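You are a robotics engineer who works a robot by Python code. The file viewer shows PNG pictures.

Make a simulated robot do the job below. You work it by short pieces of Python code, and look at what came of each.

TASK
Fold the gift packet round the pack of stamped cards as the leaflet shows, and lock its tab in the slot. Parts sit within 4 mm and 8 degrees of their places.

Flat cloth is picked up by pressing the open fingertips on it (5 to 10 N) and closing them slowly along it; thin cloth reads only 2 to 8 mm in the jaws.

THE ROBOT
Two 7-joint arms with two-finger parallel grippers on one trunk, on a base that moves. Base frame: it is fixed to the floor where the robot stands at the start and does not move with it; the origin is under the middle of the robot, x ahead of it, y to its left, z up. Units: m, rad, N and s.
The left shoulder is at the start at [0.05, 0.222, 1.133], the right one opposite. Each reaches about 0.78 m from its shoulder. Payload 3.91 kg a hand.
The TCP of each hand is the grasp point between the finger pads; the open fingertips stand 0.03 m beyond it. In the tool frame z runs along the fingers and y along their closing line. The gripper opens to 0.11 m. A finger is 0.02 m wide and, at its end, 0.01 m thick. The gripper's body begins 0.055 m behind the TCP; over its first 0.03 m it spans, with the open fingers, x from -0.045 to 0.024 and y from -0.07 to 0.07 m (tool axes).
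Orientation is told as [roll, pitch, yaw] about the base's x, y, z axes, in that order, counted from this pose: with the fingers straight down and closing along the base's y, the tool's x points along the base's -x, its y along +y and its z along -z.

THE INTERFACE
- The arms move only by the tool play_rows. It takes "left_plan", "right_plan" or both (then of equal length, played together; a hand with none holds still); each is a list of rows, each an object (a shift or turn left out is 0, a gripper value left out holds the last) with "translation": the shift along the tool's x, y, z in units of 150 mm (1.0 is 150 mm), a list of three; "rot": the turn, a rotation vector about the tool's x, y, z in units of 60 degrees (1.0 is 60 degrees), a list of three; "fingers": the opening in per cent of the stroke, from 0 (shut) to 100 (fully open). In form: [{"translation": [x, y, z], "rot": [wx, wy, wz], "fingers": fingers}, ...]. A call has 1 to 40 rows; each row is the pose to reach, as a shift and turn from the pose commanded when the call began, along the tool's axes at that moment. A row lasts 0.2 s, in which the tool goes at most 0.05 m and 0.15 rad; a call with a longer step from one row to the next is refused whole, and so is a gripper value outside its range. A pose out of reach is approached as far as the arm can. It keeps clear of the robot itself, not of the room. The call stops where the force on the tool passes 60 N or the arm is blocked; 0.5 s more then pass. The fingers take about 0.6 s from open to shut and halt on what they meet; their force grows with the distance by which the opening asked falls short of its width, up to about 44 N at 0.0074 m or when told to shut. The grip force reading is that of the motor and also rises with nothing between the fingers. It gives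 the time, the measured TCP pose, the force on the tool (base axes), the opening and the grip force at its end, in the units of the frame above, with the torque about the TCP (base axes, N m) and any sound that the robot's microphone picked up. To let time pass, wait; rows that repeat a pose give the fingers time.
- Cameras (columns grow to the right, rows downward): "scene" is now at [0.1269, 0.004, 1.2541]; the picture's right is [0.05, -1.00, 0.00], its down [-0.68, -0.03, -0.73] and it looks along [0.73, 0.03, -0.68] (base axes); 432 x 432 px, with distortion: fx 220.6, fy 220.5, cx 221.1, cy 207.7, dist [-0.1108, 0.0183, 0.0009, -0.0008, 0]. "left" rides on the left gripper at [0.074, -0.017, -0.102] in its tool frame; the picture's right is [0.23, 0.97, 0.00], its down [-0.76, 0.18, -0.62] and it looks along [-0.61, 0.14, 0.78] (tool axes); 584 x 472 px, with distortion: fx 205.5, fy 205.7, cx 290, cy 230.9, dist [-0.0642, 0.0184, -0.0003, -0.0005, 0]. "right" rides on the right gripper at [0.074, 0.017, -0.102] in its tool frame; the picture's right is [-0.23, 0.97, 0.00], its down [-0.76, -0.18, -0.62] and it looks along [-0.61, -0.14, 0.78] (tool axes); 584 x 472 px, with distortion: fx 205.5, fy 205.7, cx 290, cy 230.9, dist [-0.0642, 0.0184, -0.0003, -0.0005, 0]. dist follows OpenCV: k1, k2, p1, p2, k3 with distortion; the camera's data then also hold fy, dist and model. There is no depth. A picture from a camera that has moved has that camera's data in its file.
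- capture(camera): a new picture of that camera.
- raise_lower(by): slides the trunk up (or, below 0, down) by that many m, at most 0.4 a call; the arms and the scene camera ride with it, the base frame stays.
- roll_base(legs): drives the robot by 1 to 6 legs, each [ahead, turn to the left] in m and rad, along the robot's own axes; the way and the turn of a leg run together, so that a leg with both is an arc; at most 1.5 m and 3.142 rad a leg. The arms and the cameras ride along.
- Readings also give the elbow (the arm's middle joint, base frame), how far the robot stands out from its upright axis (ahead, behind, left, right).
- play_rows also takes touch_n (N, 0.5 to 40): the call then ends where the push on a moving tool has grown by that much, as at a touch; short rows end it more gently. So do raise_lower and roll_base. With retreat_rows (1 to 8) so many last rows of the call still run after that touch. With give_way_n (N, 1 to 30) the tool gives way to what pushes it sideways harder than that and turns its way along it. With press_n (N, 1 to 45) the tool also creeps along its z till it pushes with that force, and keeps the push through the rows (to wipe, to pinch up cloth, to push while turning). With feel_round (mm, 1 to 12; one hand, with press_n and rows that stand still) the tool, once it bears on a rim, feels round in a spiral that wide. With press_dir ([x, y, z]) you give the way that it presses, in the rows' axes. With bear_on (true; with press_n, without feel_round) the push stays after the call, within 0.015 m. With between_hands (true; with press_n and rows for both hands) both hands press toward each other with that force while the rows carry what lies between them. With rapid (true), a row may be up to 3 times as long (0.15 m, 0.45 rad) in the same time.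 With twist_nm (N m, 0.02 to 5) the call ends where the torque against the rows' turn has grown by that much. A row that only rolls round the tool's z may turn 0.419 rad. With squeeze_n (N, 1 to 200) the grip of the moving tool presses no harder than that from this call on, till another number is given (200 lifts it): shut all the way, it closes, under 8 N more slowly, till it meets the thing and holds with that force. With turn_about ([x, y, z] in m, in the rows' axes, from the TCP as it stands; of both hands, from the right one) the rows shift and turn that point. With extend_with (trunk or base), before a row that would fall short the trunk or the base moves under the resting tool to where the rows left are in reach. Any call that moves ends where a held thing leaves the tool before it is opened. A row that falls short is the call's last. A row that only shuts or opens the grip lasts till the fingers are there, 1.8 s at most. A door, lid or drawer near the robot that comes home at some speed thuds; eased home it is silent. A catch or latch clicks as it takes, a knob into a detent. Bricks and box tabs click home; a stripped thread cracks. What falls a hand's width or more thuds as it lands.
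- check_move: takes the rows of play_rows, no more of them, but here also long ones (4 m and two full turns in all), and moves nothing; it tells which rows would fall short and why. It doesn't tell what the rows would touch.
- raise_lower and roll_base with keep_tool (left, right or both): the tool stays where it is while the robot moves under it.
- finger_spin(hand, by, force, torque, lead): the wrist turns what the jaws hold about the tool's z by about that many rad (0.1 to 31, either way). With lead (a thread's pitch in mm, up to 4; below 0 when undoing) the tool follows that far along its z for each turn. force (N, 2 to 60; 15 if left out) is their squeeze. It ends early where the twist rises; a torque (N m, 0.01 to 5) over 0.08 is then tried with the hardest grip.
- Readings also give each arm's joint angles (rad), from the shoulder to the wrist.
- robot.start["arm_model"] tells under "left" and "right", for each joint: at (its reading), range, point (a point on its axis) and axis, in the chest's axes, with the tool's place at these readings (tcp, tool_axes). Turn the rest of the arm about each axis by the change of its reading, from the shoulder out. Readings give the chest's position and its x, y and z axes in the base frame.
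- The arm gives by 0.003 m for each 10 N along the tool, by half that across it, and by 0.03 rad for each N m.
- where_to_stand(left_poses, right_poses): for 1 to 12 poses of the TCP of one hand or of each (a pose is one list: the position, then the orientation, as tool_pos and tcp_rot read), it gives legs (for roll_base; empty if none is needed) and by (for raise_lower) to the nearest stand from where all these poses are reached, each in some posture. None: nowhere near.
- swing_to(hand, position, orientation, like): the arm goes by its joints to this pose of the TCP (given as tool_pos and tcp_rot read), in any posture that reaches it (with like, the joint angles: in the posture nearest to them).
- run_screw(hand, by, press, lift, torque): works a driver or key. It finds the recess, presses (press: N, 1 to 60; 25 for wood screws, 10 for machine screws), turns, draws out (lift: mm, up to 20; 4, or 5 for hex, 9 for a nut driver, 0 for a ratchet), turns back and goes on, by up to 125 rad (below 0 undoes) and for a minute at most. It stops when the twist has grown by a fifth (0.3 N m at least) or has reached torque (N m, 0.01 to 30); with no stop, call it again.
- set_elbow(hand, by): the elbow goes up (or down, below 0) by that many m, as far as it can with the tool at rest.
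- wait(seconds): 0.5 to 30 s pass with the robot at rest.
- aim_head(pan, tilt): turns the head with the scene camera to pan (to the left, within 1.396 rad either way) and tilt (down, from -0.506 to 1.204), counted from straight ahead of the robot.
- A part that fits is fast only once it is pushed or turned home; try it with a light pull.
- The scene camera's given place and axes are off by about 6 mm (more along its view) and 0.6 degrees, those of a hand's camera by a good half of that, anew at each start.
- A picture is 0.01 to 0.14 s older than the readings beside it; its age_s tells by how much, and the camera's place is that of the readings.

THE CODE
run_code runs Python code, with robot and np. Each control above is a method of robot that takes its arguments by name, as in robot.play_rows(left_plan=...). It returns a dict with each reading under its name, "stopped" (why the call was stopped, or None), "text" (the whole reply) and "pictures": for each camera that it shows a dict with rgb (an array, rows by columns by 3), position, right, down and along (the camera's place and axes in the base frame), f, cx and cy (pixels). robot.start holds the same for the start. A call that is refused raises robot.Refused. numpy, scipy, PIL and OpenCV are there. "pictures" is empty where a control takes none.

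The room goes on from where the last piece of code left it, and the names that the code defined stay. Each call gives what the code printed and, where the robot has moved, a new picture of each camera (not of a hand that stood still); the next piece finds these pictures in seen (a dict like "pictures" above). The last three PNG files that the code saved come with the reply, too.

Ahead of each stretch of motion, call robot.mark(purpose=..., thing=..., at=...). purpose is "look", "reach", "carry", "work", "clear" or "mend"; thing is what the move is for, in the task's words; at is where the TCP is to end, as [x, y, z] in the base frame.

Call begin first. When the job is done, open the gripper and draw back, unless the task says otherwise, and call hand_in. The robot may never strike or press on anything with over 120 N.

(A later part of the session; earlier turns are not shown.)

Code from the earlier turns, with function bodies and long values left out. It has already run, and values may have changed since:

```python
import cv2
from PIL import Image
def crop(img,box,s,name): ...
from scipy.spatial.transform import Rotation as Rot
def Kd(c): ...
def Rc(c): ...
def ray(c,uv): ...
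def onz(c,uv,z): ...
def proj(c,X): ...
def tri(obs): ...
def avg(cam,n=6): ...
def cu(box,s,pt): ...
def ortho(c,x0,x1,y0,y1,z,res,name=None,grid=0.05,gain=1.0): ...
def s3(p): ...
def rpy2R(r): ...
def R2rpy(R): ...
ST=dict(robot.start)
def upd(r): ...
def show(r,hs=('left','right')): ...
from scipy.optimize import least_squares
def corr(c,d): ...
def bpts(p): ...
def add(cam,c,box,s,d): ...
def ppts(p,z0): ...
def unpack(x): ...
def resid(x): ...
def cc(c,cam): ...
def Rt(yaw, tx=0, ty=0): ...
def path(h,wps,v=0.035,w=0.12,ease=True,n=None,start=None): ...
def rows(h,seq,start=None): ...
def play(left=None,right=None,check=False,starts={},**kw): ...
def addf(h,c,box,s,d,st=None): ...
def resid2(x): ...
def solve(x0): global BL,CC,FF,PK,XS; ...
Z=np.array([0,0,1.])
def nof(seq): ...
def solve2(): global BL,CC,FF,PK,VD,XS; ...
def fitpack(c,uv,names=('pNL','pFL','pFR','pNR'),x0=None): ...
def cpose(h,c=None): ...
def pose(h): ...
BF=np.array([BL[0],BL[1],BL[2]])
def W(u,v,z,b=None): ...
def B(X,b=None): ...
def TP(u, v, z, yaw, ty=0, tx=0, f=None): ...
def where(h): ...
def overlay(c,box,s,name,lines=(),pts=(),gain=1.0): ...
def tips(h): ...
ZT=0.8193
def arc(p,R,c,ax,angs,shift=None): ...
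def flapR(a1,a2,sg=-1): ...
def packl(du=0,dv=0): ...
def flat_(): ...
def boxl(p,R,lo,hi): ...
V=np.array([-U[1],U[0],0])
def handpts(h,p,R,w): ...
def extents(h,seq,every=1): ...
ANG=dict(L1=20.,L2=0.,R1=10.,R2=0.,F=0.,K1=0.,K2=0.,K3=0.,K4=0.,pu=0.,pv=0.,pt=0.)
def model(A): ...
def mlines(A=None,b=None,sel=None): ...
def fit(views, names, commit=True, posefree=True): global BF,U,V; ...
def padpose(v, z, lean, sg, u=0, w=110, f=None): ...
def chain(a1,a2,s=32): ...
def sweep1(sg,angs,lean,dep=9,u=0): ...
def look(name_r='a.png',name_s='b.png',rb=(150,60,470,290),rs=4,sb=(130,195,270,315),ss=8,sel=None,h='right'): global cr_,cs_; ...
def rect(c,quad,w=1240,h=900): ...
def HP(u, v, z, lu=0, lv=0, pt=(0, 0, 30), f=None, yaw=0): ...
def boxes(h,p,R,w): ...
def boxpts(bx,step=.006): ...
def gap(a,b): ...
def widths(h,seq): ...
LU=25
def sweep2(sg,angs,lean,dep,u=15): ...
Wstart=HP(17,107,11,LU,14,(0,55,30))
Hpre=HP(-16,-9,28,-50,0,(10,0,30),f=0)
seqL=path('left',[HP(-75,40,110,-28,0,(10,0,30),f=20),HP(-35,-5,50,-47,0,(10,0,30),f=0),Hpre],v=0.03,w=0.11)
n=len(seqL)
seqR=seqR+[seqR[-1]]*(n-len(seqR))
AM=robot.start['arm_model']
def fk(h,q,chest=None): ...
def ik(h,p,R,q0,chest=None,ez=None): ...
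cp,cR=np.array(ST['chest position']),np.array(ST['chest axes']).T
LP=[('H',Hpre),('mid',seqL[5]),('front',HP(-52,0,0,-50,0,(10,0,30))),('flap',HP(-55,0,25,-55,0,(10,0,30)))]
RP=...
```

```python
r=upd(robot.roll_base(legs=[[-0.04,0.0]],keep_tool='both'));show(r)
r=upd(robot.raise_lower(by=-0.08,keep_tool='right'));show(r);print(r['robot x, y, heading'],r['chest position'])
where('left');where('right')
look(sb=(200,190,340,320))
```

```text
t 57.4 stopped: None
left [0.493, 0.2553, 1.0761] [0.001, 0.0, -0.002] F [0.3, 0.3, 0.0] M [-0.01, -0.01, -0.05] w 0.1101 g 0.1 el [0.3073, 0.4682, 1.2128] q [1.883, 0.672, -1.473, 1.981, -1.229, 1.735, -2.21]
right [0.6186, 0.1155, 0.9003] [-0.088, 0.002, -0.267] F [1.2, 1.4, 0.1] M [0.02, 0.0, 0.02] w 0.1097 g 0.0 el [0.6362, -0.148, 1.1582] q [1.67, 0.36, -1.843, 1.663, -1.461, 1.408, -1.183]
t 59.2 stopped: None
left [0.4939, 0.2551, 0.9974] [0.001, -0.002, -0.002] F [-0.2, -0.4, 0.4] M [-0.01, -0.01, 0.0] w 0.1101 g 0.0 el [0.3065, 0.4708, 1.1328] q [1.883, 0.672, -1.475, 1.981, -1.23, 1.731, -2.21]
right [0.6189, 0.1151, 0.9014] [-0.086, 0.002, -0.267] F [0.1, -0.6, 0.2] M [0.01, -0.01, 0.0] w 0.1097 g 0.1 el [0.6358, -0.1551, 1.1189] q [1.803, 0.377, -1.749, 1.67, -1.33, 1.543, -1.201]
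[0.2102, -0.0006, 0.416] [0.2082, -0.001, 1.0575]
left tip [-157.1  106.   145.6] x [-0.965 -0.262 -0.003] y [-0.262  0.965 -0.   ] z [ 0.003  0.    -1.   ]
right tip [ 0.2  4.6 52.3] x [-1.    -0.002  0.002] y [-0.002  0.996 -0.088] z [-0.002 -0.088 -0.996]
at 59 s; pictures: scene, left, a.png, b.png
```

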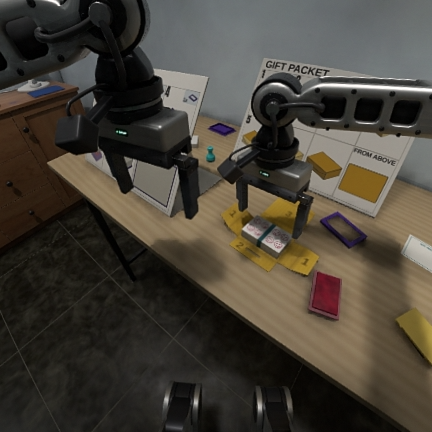

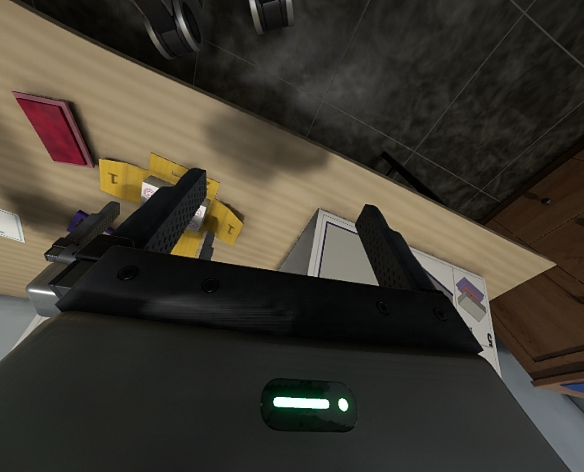

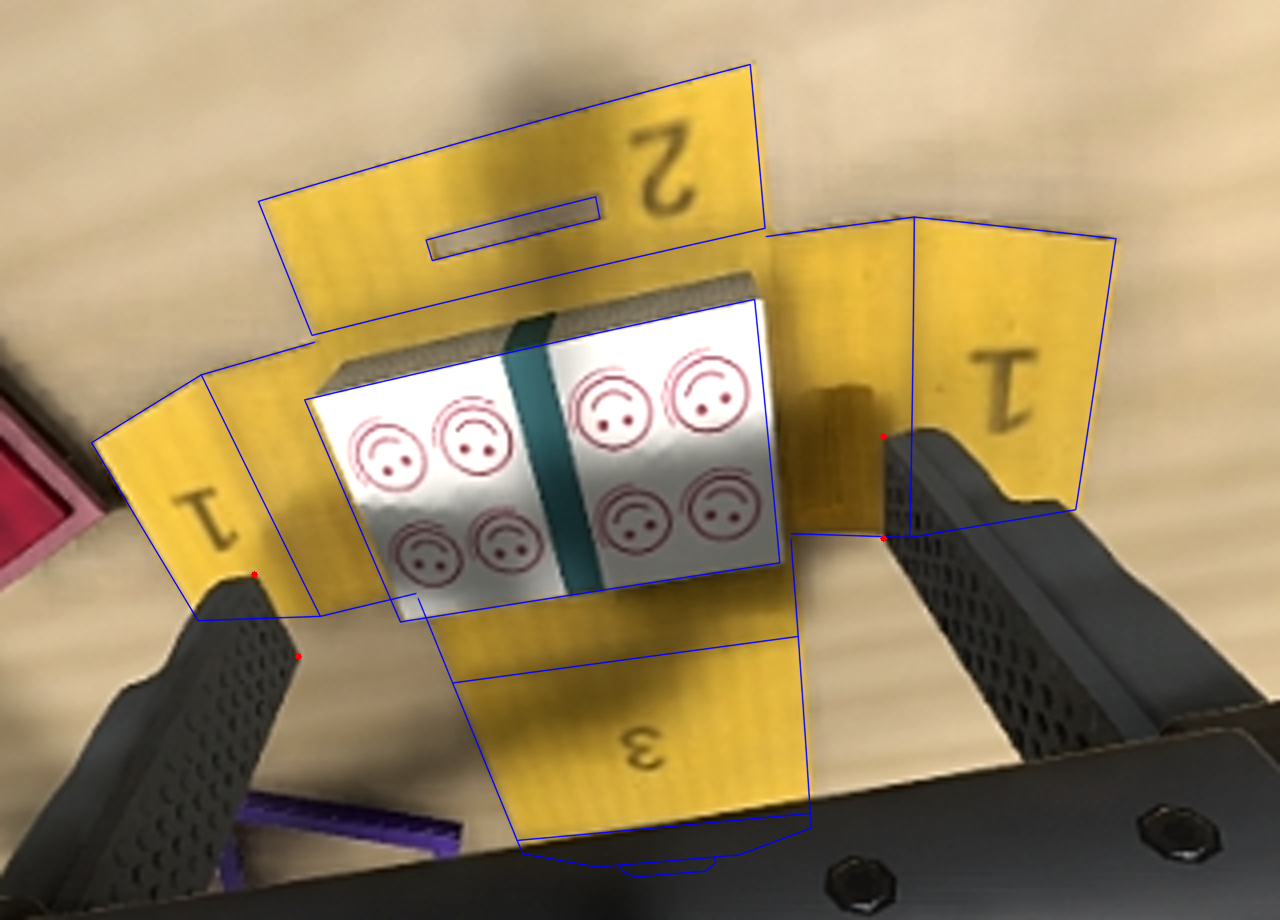

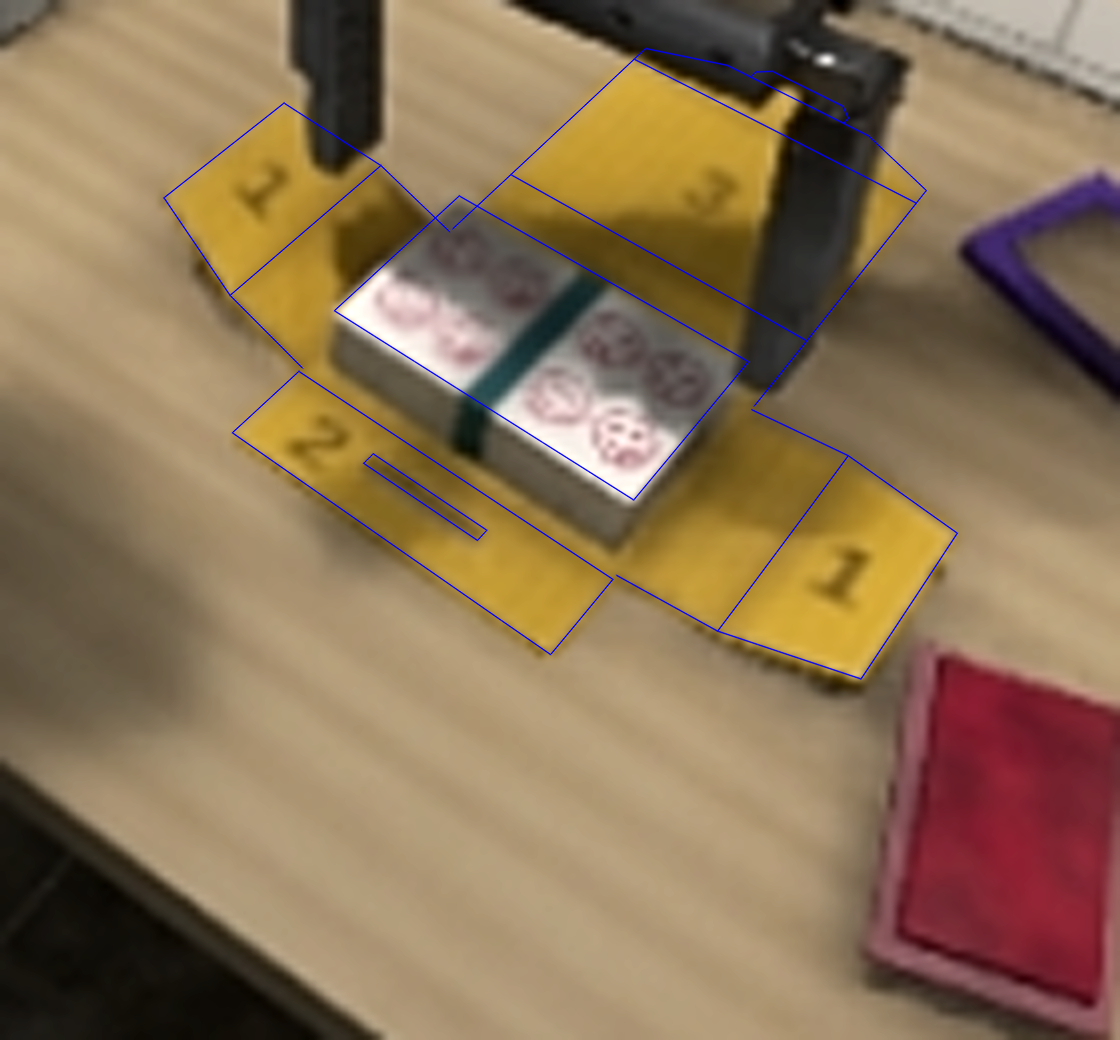

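```python
BF[:2]+=(0.0012*V)[:2]
Wstart=HP(17,108,11,LU,14,(0,55,30))
seqR=nof(path('right',[HP(12,105,48,20,10,(0,55,30)),HP(17,112,27,LU,13,(0,55,30)),Wstart],v=0.018,w=0.09))
Hpose=HP(-16,-9,22.4,-50,0,(10,0,30))
Hpre=HP(-16,-9,28,-50,0,(10,0,30),f=0)
seqL=path('left',[HP(-100,45,95,-26,0,(10,0,30),f=30),HP(-40,-4,48,-47,0,(10,0,30),f=0),Hpre],v=0.028,w=0.10)
n=len(seqL);seqR=seqR+[seqR[-1]]*(n-len(seqR))
print([gap(a,b) for a,b in zip(widths('left',seqL),widths('right',seqR))],[round(s[2]) for s in seqL])
r=play(left=seqL,right=seqR,check=True)
if 'short' not in r['text']:
    robot.mark(purpose='reach',thing='pack of stamped cards and left side flap',at=Hpose[0].tolist())
    r=play(left=seqL,right=seqR)
    where('left');where('right')
    look(sb=(200,190,340,320))
    cl_=cc(avg('left',3),'left');overlay(cl_,(120,90,460,300),3.7,'c.png',mlines(),tips('left'))
```

```text
[(26, 7), (33, 7), (36, 7), (42, 7), (48, 7), (56, 7), (63, 7), (62, 7), (58, 2), (38, 2), (20, 2), (11, 2)] [95, 86, 72, 59, 46, 33, 24, 16, 8, 0, 0, 0]
every row is in reach
t 62.0 stopped: None
left [0.5819, 0.1139, 0.8754] [-0.001, -0.874, -0.27] F [-1.0, 1.2, -0.2] M [-0.02, 0.03, 0.04] w 0.0 g 34.1 el [0.3731, 0.4302, 1.0217] q [1.457, 0.433, -1.696, 2.234, -2.601, 1.187, -1.81]
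right [0.6632, 0.1609, 0.8692] [-0.271, 0.424, -0.38] F [0.2, 1.0, 0.2] M [0.01, -0.02, 0.01] w 0.1097 g 0.2 el [0.6209, -0.0771, 1.0586] q [1.581, 0.113, -1.682, 0.878, -1.08, 1.777, -1.616]
  > left joints allow a turn about the tool's z of: [2.443, -5.585]
  > right joints allow a turn about the tool's z of: [4.887, -1.396]
left tip [-10.1  -7.4  35.8] x [-0.642  0.    -0.766] y [ 0.003  1.    -0.002] z [ 0.766 -0.003 -0.642]
right tip [16.2 54.8 23.7] x [-0.906  0.101  0.412] y [-0.002  0.97  -0.244] z [-0.424 -0.222 -0.878]
at 62 s; pictures: scene, right, left, a.png, b.png, c.png
```

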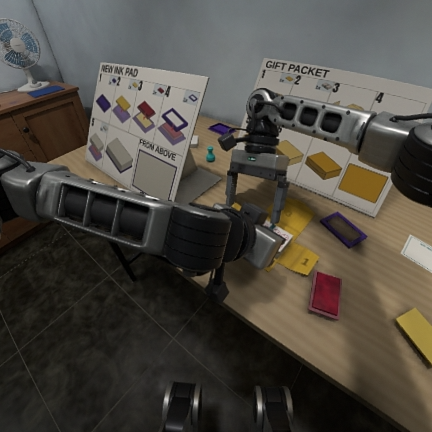

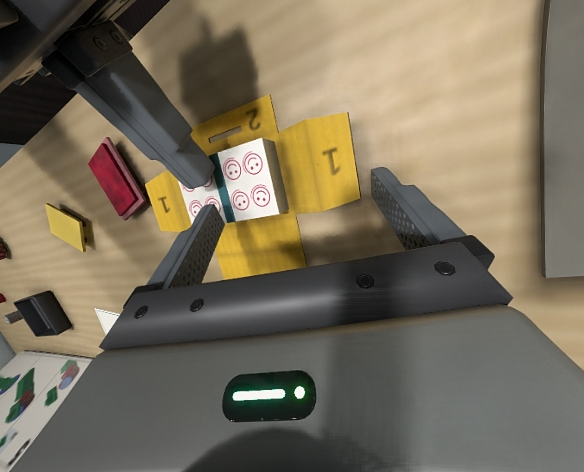

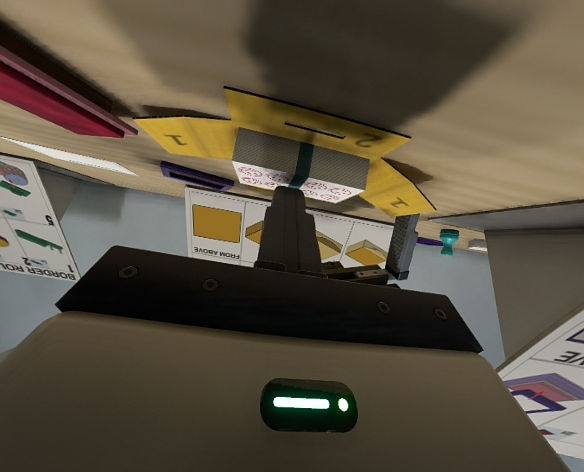

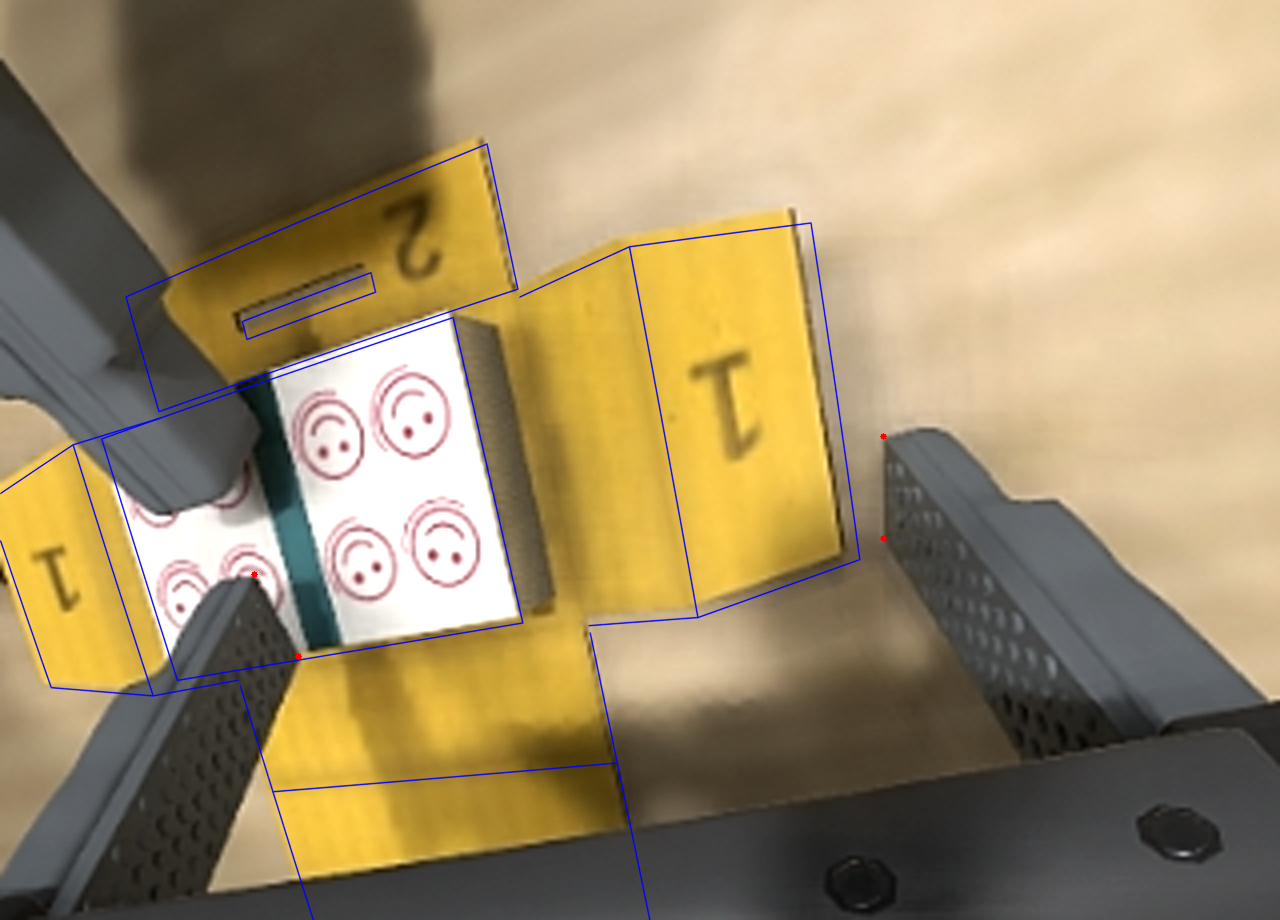

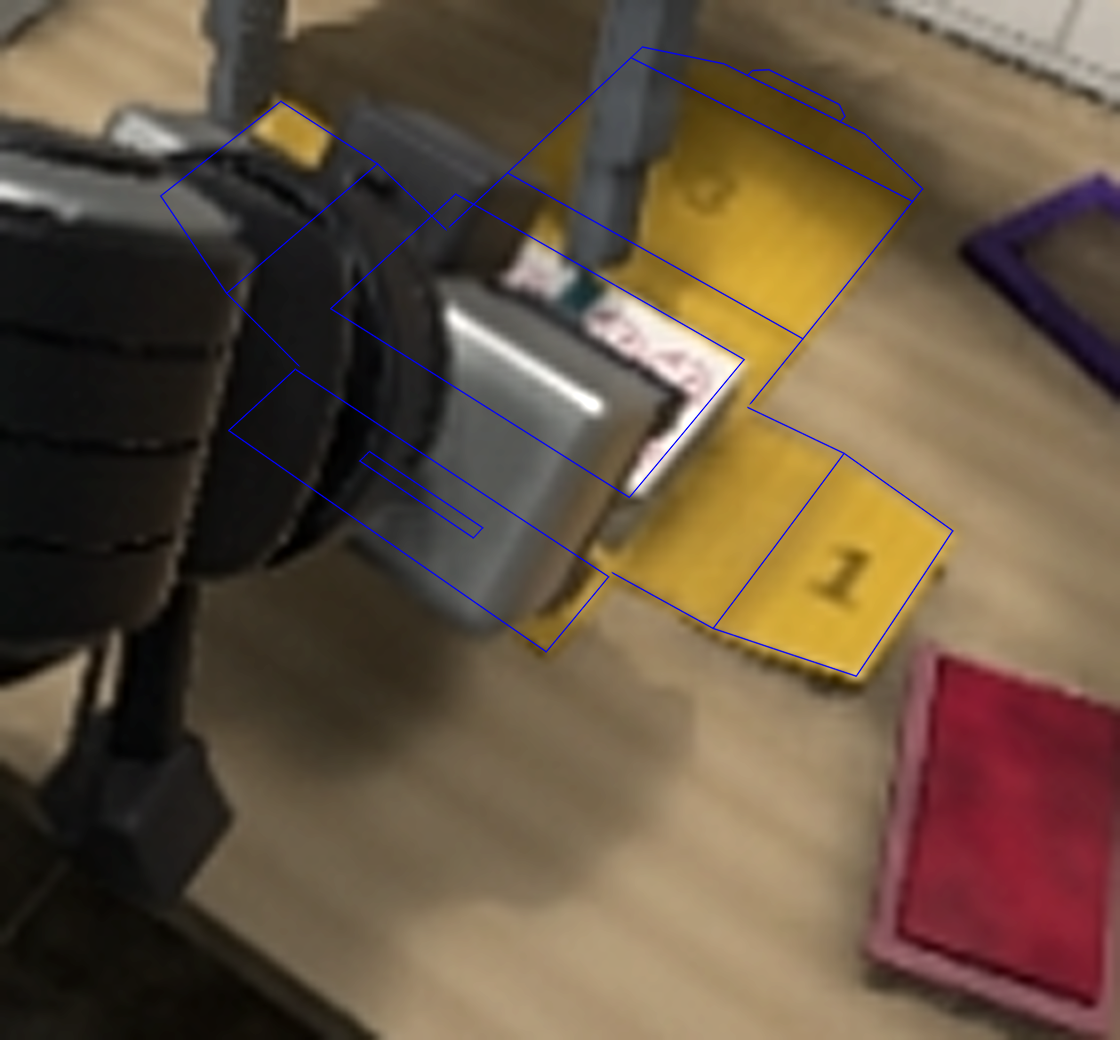

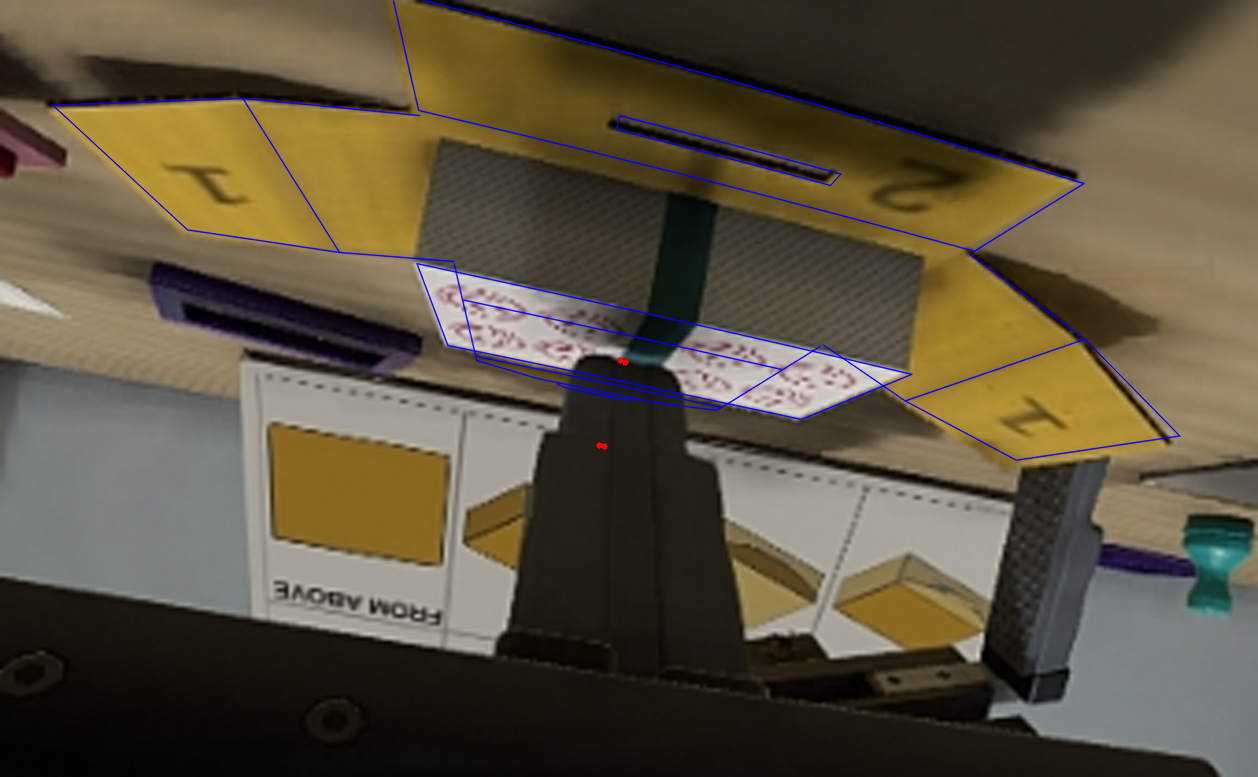

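```python
im=cl_['rgb'][195:285,180:400][::-1,::-1]
Image.fromarray(np.clip(cv2.resize(im,None,fx=6,fy=6,interpolation=cv2.INTER_LANCZOS4)*1.4,0,255).astype(np.uint8)).save('c.png')
p,R=pose('left')
robot.mark(purpose='work',thing='pack of stamped cards',at=(p-0.006*Z).tolist())
seq=[(p-z*Z/1e3,R,None) for z in(2.5,4,4.5,4.5,4.5,4.5)]
r=play(left=seq,press_n=8,press_dir=(R.T@-Z).tolist(),bear_on=True)
where('left');
```

```text
t 63.3 stopped: None
left [0.5831, 0.1121, 0.8698] [0.0, -0.884, -0.27] F [-0.6, 0.1, 8.6] M [-0.03, -0.14, 0.02] w 0.0 g 33.7 el [0.3713, 0.4312, 1.0169] q [1.438, 0.435, -1.709, 2.229, -2.639, 1.178, -1.805]
  > left joints allow a turn about the tool's z of: [2.269, -5.585]
left tip [-9.9 -7.1 30.9] x [-0.634  0.003 -0.773] y [0.004 1.    0.   ] z [ 0.773 -0.003 -0.634]
at 63 s; pictures: scene, left, c.png
```

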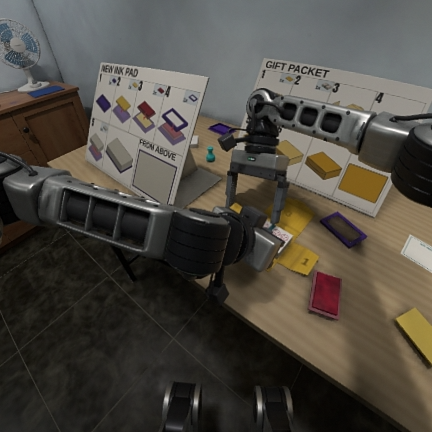

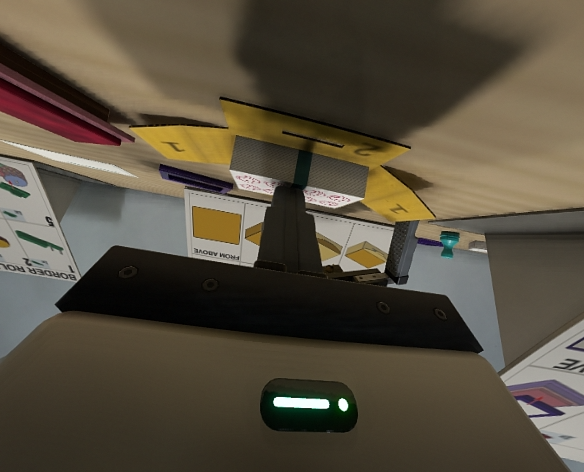

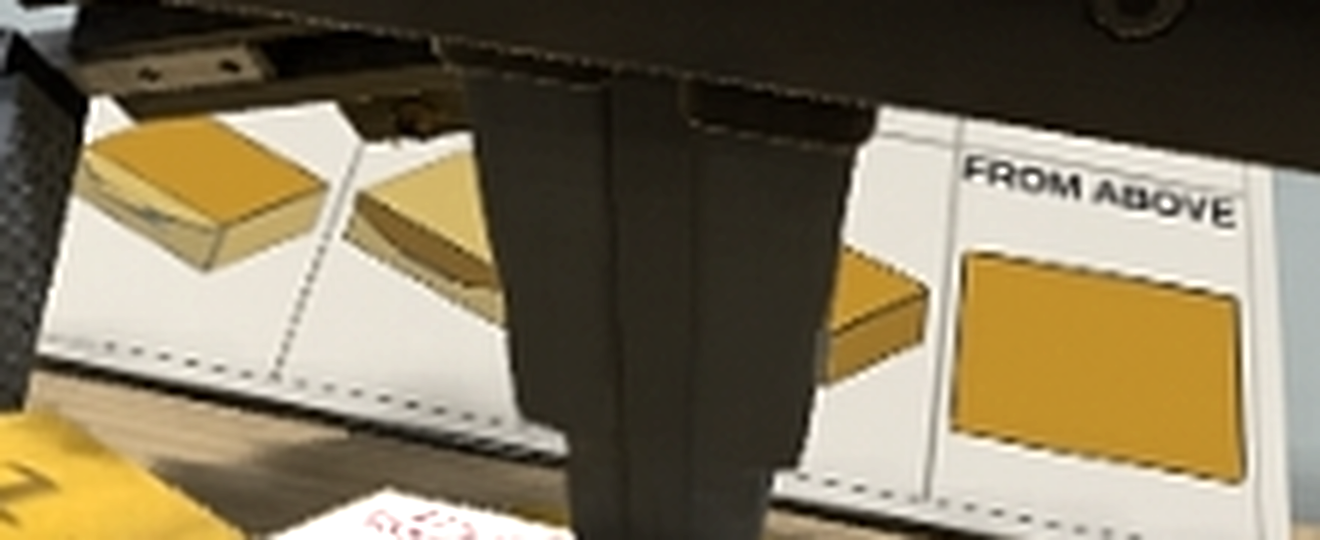

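```python
def sweep3(sg,rows_):
    out=[]
    for a1,a2,l,dp,u in rows_:
        e=chain(a1,a2);d=np.array([np.sin(np.radians(l)),np.cos(np.radians(l))])
        t=e-dp*d if a1+a2<90-l else chain(a1,a2,32-dp)+0.5*np.array([np.sin(np.radians(a1+a2)),-np.cos(np.radians(a1+a2))])
        out.append(HP(u,sg*t[0],t[1],LU,sg*l,(-10,sg*55,30)))
    return out
swL=sweep3(1,[(22,0,14,14,25),(28,3,14,14,25),(36,7,14,14,25),(46,12,13,14,24),(58,16,11,14,23),(70,17,9,13,22),(83,18,7,13,21),(95,24,5,12,20),(99,42,3,12,20),(99,62,0,12,20),(98,82,0,12,20)])
seq=nof(path('right',swL,v=0.007,w=0.06))
print(len(seq),[B(p+R@np.array([-.01,.055,.03]))[0].round(0)[1:].tolist() for p,R,f in seq])
pl=(*pose('left'),0.);print([gap(pl,(*b[:2],.11))[0] for b in seq])
r=play(right=seq,check=True)
if 'short' not in r['text']:
    robot.mark(purpose='work',thing='left side flap of the gift packet',at=seq[-1][0].tolist())
    r=play(right=seq);show(r,['left'])
    where('right')
    ANG.update(L1=98,L2=82)
    def look2(lb=(150,90,450,270),ls=4.2,rb=(150,80,450,290),rs=4.2,sel=None):
        global cr_,cl_
        cr_=cc(avg('right',3),'right');cl_=cc(avg('left',3),'left')
        overlay(cr_,rb,rs,'a.png',mlines(sel=sel),tips('right'),1.1);overlay(cl_,lb,ls,'c.png',mlines(sel=sel),tips('left'),1.4)
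    look2()
```

```text
20 [[104.0, 6.0], [100.0, 8.0], [97.0, 14.0], [94.0, 20.0], [90.0, 25.0], [85.0, 30.0], [80.0, 34.0], [75.0, 37.0], [69.0, 40.0], [64.0, 43.0], [58.0, 45.0], [53.0, 46.0], [47.0, 46.0], [41.0, 46.0], [35.0, 45.0], [31.0, 42.0], [27.0, 39.0], [25.0, 35.0], [24.0, 30.0], [24.0, 28.0]]
[11, 12, 14, 19, 23, 26, 29, 30, 32, 35, 38, 41, 43, 38, 33, 30, 26, 22, 21, 21]
every row is in reach
t 67.6 stopped: None
right [0.6324, 0.0737, 0.8799] [0.002, 0.43, -0.271] F [0.9, -0.1, 0.6] M [0.06, 0.0, -0.02] w 0.1097 g 0.1 el [0.6403, -0.2265, 1.0589] q [1.59, 0.63, -1.618, 1.611, -1.126, 1.496, -1.499]
  > right joints allow a turn about the tool's z of: [4.887, -1.571]
t 67.6 stopped: None
left [0.583, 0.1123, 0.8698] [0.0, -0.884, -0.27] F [-0.4, -0.1, 8.0] M [-0.01, -0.16, 0.04] w 0.0 g 33.7 el [0.371, 0.4348, 1.0179] q [1.436, 0.436, -1.71, 2.229, -2.641, 1.176, -1.805]
  > right joints allow a turn about the tool's z of: [4.887, -1.571]
right tip [ 12.3 -30.8  31.5] x [-0.908  0.001  0.419] y [0.002 1.    0.002] z [-0.419  0.003 -0.908]
at 68 s; pictures: scene, right, a.png, c.png
```

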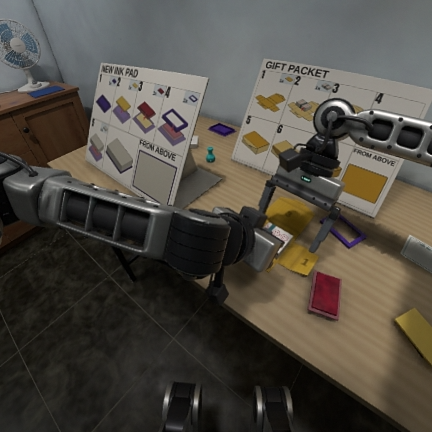

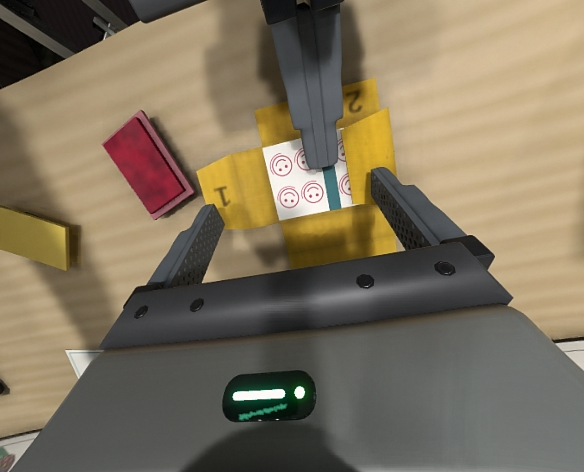

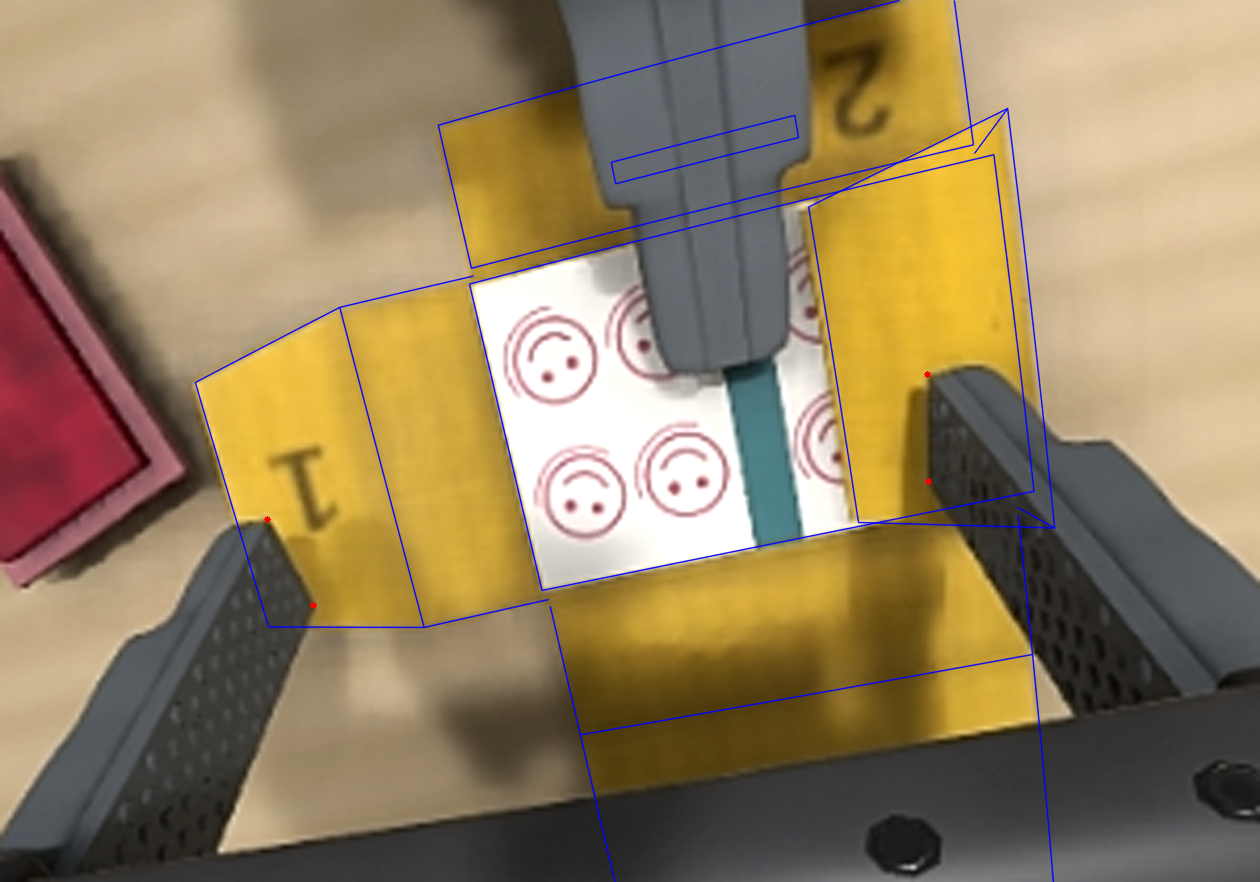

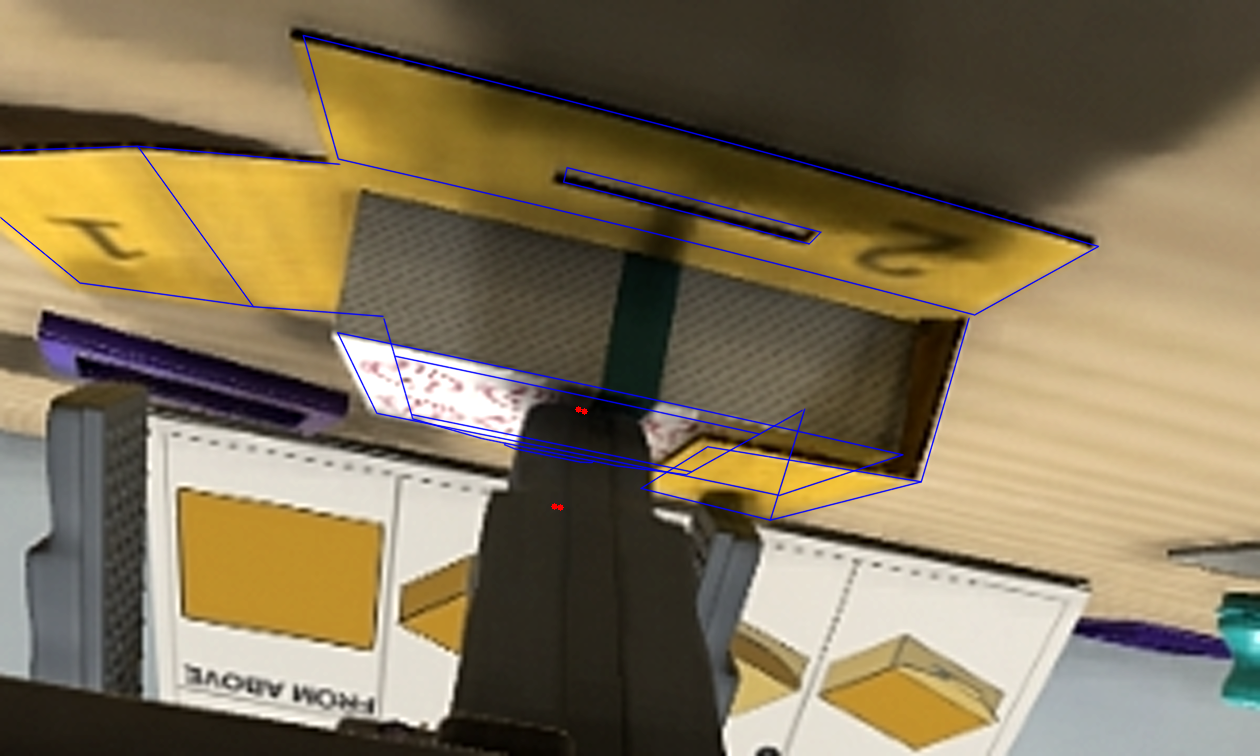

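```python
print('red',B(onz(cr_,[cu((150,80),4.2,p) for p in[(187,470),(20,587)]],ZT+0.01)).round(0))
PTR=(-10,-55,30)
seq=nof(path('right',[HP(22,-101,26,LU,-8,PTR),HP(22,-112,15,LU,-18,PTR),HP(22,-110,4.2,LU,-22,PTR)],v=0.014,w=0.07))
print(len(seq),[gap(pl,(*b[:2],.11))[0] for b in seq]);extents('right',seq,3)
r=play(right=seq,check=True)
if 'short' not in r['text']:
    robot.mark(purpose='reach',thing='right side flap of the gift packet',at=seq[-1][0].tolist())
    r=play(right=seq);show(r,['left'])
    where('right')
    ANG.update(L1=55,L2=50)
    look2(lb=(90,90,450,290),ls=3.5,rb=(150,80,480,290),rs=3.8)
```

```text
red [[  -9. -113.   10.]
 [   6. -159.   10.]]
8 [19, 14, 13, 16, 18, 19, 18, 17]
0 fing u3..57 v-109..37 z27 | body u24..109 v-109..37 z90 | cam u-19..15 v-37..-6 z178 | wrist u29..155 v-94..16 z140
3 fing u4..58 v-140..13 z21 | body u25..110 v-149..5 z85 | cam u-17..16 v-83..-53 z183 | wrist u30..156 v-145..-31 z142
6 fing u4..58 v-158..0 z5 | body u25..110 v-176..-17 z68 | cam u-18..16 v-120..-86 z171 | wrist u30..156 v-183..-62 z125
7 fing u4..58 v-159..0 z1 | body u25..110 v-177..-19 z63 | cam u-18..16 v-123..-89 z167 | wrist u30..156 v-186..-65 z121
every row is in reach
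t 69.7 stopped: None
right [0.6224, 0.0334, 0.8741] [0.419, 0.404, -0.099] F [-1.0, 0.0, -0.1] M [-0.02, 0.05, -0.01] w 0.1097 g 0.1 el [0.6067, -0.3272, 1.0402] q [1.47, 0.983, -1.525, 1.934, -1.194, 1.18, -1.682]
  > right joints allow a turn about the tool's z of: [5.061, -1.396]
t 69.7 stopped: None
left [0.5829, 0.1126, 0.8698] [-0.002, -0.883, -0.27] F [0.0, 1.8, 7.0] M [-0.04, -0.13, 0.01] w 0.0 g 34.0 el [0.3725, 0.4319, 1.0162] q [1.436, 0.436, -1.71, 2.229, -2.641, 1.176, -1.805]
  > right joints allow a turn about the tool's z of: [5.061, -1.396]
right tip [ 13.3 -60.6  30.8] x [-0.908 -0.154  0.389] y [0.003 0.927 0.375] z [-0.418  0.341 -0.842]
at 70 s; pictures: scene, right, a.png, c.png
```

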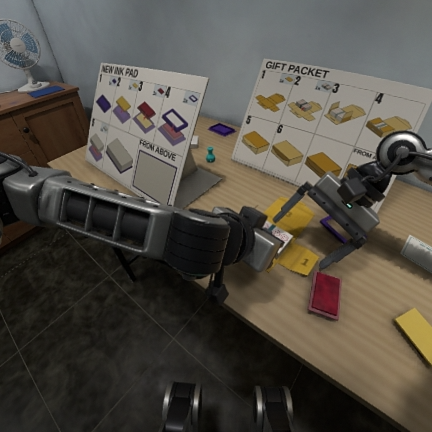

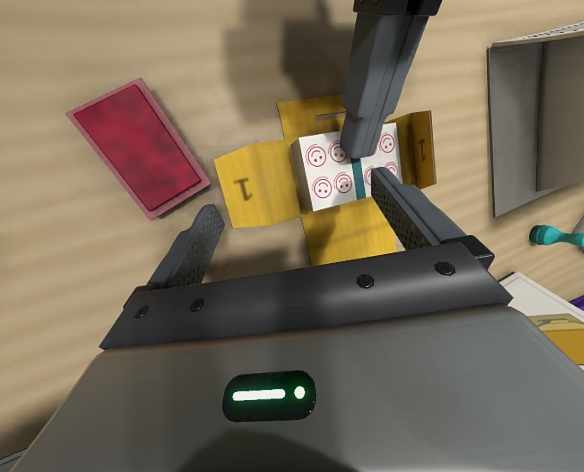

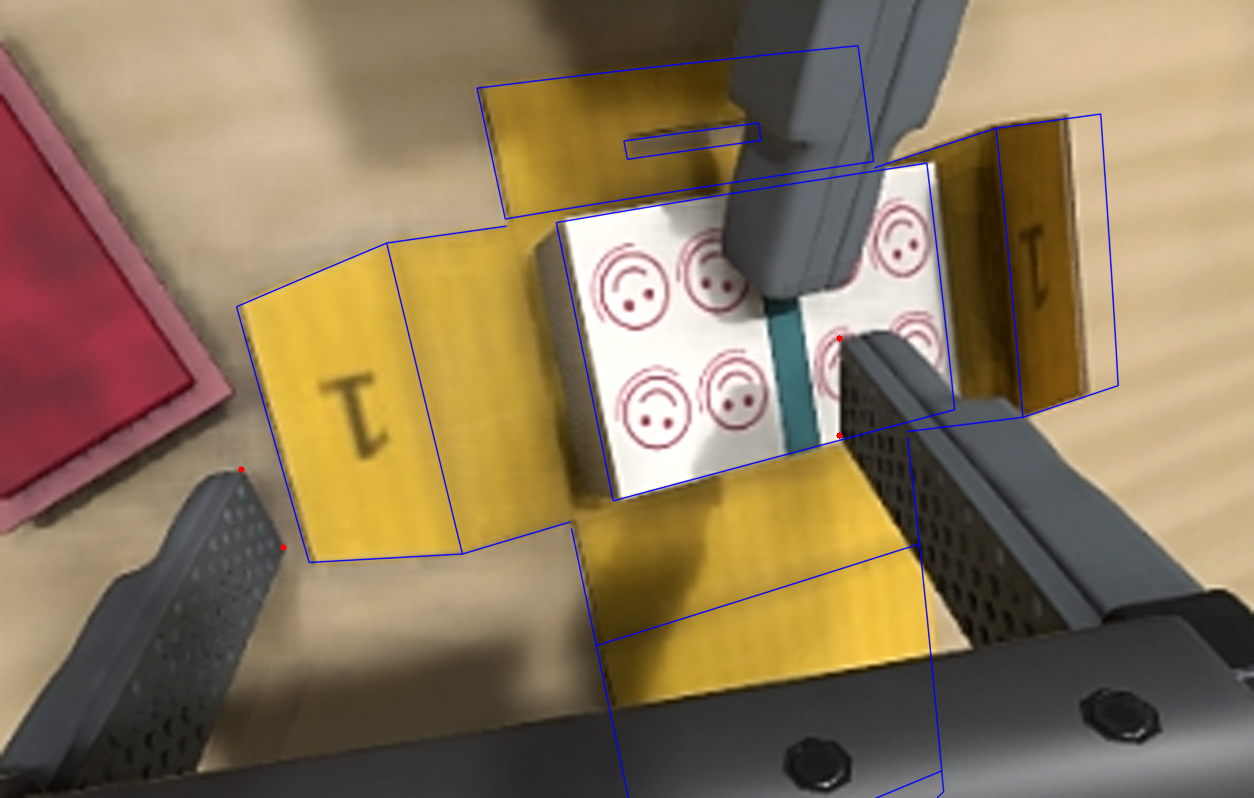

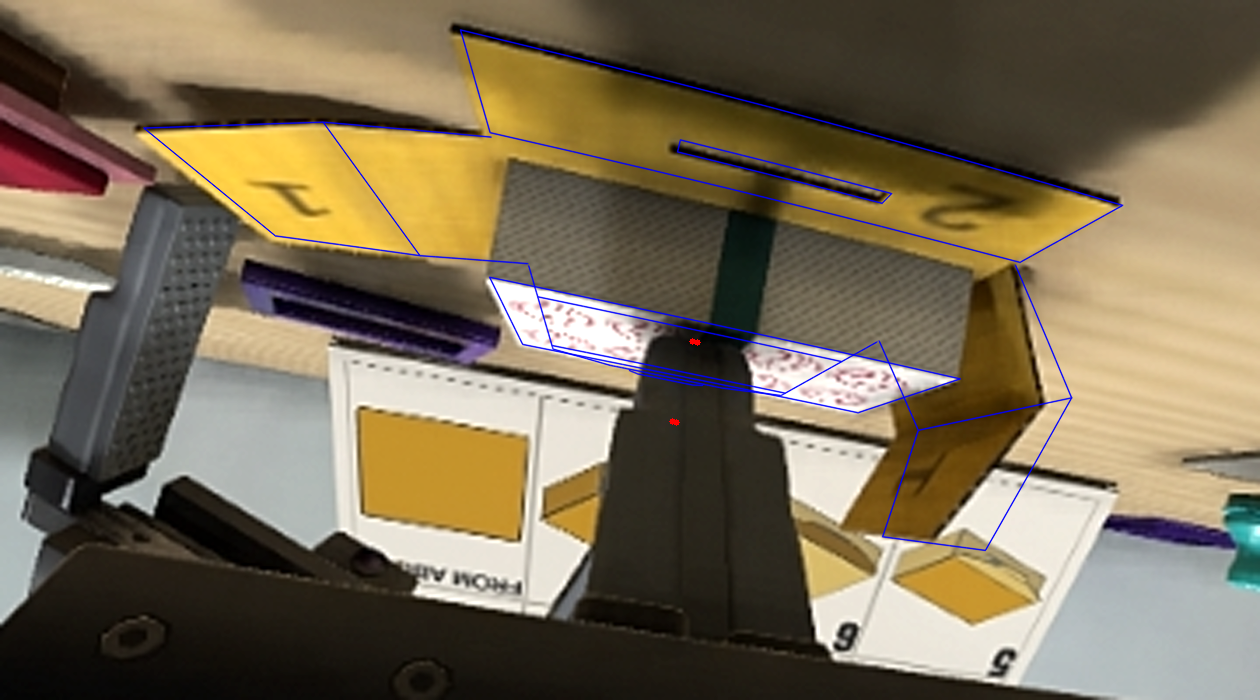

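```python
fit([(cr_,(150,80),3.8,{'fR':(477,87),'eR':(507,218),'tNR':(241,306),'tFR':(313,563),'tNL':(1066,116),'tFL':(1089,392),'wNL':(995,127),'wFL':(1023,416),'pNL':(936,162),'pNR':(566,222),'pFR':(620,499),'bFR':(573,523)}),
     (cl_,(90,90),3.5,{'fR':(452,28),'fL':(1119,204),'tNR':(136,128),'tFR':(272,235),'wNL':(1043,404),'tNL':(934,538),'tFL':(841,526),'bNL':(1014,265),'pNR':(485,277),'pNL':(959,379),'pFL':(858,413)})],['L1','L2','R1','pu','pv','pt'])
p,R=where('right');print(B(p+R@np.array(PTR)/1e3))
```

```text
shift [-0.1  1.   0. ] turn 0.1 {'L1': '65.0+-1.0', 'L2': '51.2+-1.6', 'R1': '8.0+-0.3', 'pu': '-0.1+-0.3', 'pv': '0.0+-0.3', 'pt': '0.1+-0.3'} off [[-0.6, -1.8, 0.1]] rms 0.92
right tip [ 13.3 -61.6  30.8] x [-0.909 -0.152  0.389] y [0.005 0.927 0.375] z [-0.418  0.342 -0.842]
[[  22.0724 -111.1076    6.2862]]
at 70 s; pictures: none, as the robot has not moved
```

```python
def sweep4(sg,rows_):
    out=[]
    for a1,a2,l,dp,u in rows_:
        e=chain(a1,a2);d=np.array([np.sin(np.radians(l)),np.cos(np.radians(l))])
        t=e-dp*d-[1.0,0] if a1+a2<90-l else chain(a1,a2,32-dp)+0.5*np.array([np.sin(np.radians(a1+a2)),-np.cos(np.radians(a1+a2))])
        out.append(HP(u,sg*t[0],t[1],LU,sg*l,(-10,sg*55,30)))
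    return out
swR=[HP(22,-108.5,3.6,LU,-22,PTR)]+sweep4(-1,[(8,0,22,5.6,22),(13,2,22,6,22),(20,4,22,7,22),(29,8,21,8,22),(42,12,19,10,22),(56,16,17,11,22),(70,17,14,12,22),(83,18,12,12,21),(95,24,9,12,20),(99,36,2,12,20)])
seq=nof(path('right',swR,v=0.0065,w=0.06))
print(len(seq),[(B(p+R@np.array([-.01,-.055,.03]))[0].round(0)[1:].tolist(),B(p+R@np.array([-.01,.055,.03]))[0].round(0)[1:].tolist()) for p,R,f in seq])
pl=(*pose('left'),0.);print([gap(pl,(*b[:2],.11))[0] for b in seq])
r=play(right=seq,check=True)
if 'short' not in r['text']:
    robot.mark(purpose='work',thing='right side flap of the gift packet',at=seq[-1][0].tolist())
    r=play(right=seq);show(r,['left'])
    where('right')
    ANG.update(R1=99,R2=36)
    look2(lb=(150,90,450,290),ls=4.2,rb=(150,80,480,290),rs=3.8)
```

```text
21 [([-110.0, 4.0], [-8.0, 45.0]), ([-105.0, 4.0], [-3.0, 45.0]), ([-102.0, 7.0], [-0.0, 48.0]), ([-100.0, 13.0], [2.0, 55.0]), ([-98.0, 19.0], [4.0, 60.0]), ([-94.0, 24.0], [8.0, 64.0]), ([-90.0, 29.0], [13.0, 67.0]), ([-86.0, 33.0], [18.0, 69.0]), ([-81.0, 36.0], [23.0, 71.0]), ([-76.0, 40.0], [29.0, 74.0]), ([-71.0, 42.0], [34.0, 75.0]), ([-66.0, 44.0], [40.0, 74.0]), ([-61.0, 45.0], [46.0, 73.0]), ([-55.0, 46.0], [52.0, 72.0]), ([-50.0, 47.0], [57.0, 70.0]), ([-45.0, 47.0], [63.0, 69.0]), ([-40.0, 46.0], [69.0, 65.0]), ([-36.0, 45.0], [73.0, 61.0]), ([-33.0, 44.0], [77.0, 54.0]), ([-31.0, 42.0], [79.0, 48.0]), ([-30.0, 42.0], [80.0, 46.0])]
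[17, 16, 19, 24, 27, 30, 32, 34, 37, 40, 44, 46, 44, 40, 35, 31, 27, 24, 21, 18, 17]
every row is in reach
t 74.4 stopped: None
right [0.6461, 0.1274, 0.8931] [0.037, 0.441, -0.244] F [-0.4, -0.3, 0.1] M [-0.02, -0.01, 0.01] w 0.1096 g 0.3 el [0.6418, -0.1717, 1.0657] q [1.602, 0.45, -1.599, 1.391, -1.1, 1.515, -1.548]
  > right joints allow a turn about the tool's z of: [5.061, -1.396]
t 74.4 stopped: None
left [0.5828, 0.1125, 0.8698] [-0.002, -0.883, -0.27] F [-0.9, -0.1, 8.7] M [-0.04, -0.08, 0.03] w 0.0 g 34.1 el [0.3725, 0.4319, 1.0162] q [1.435, 0.436, -1.712, 2.229, -2.642, 1.176, -1.805]
  > right joints allow a turn about the tool's z of: [5.061, -1.396]
right tip [ 8.8 25.1 46.7] x [-0.905 -0.022  0.425] y [-0.009  0.999  0.035] z [-0.426  0.028 -0.904]
at 75 s; pictures: scene, right, a.png, c.png
```

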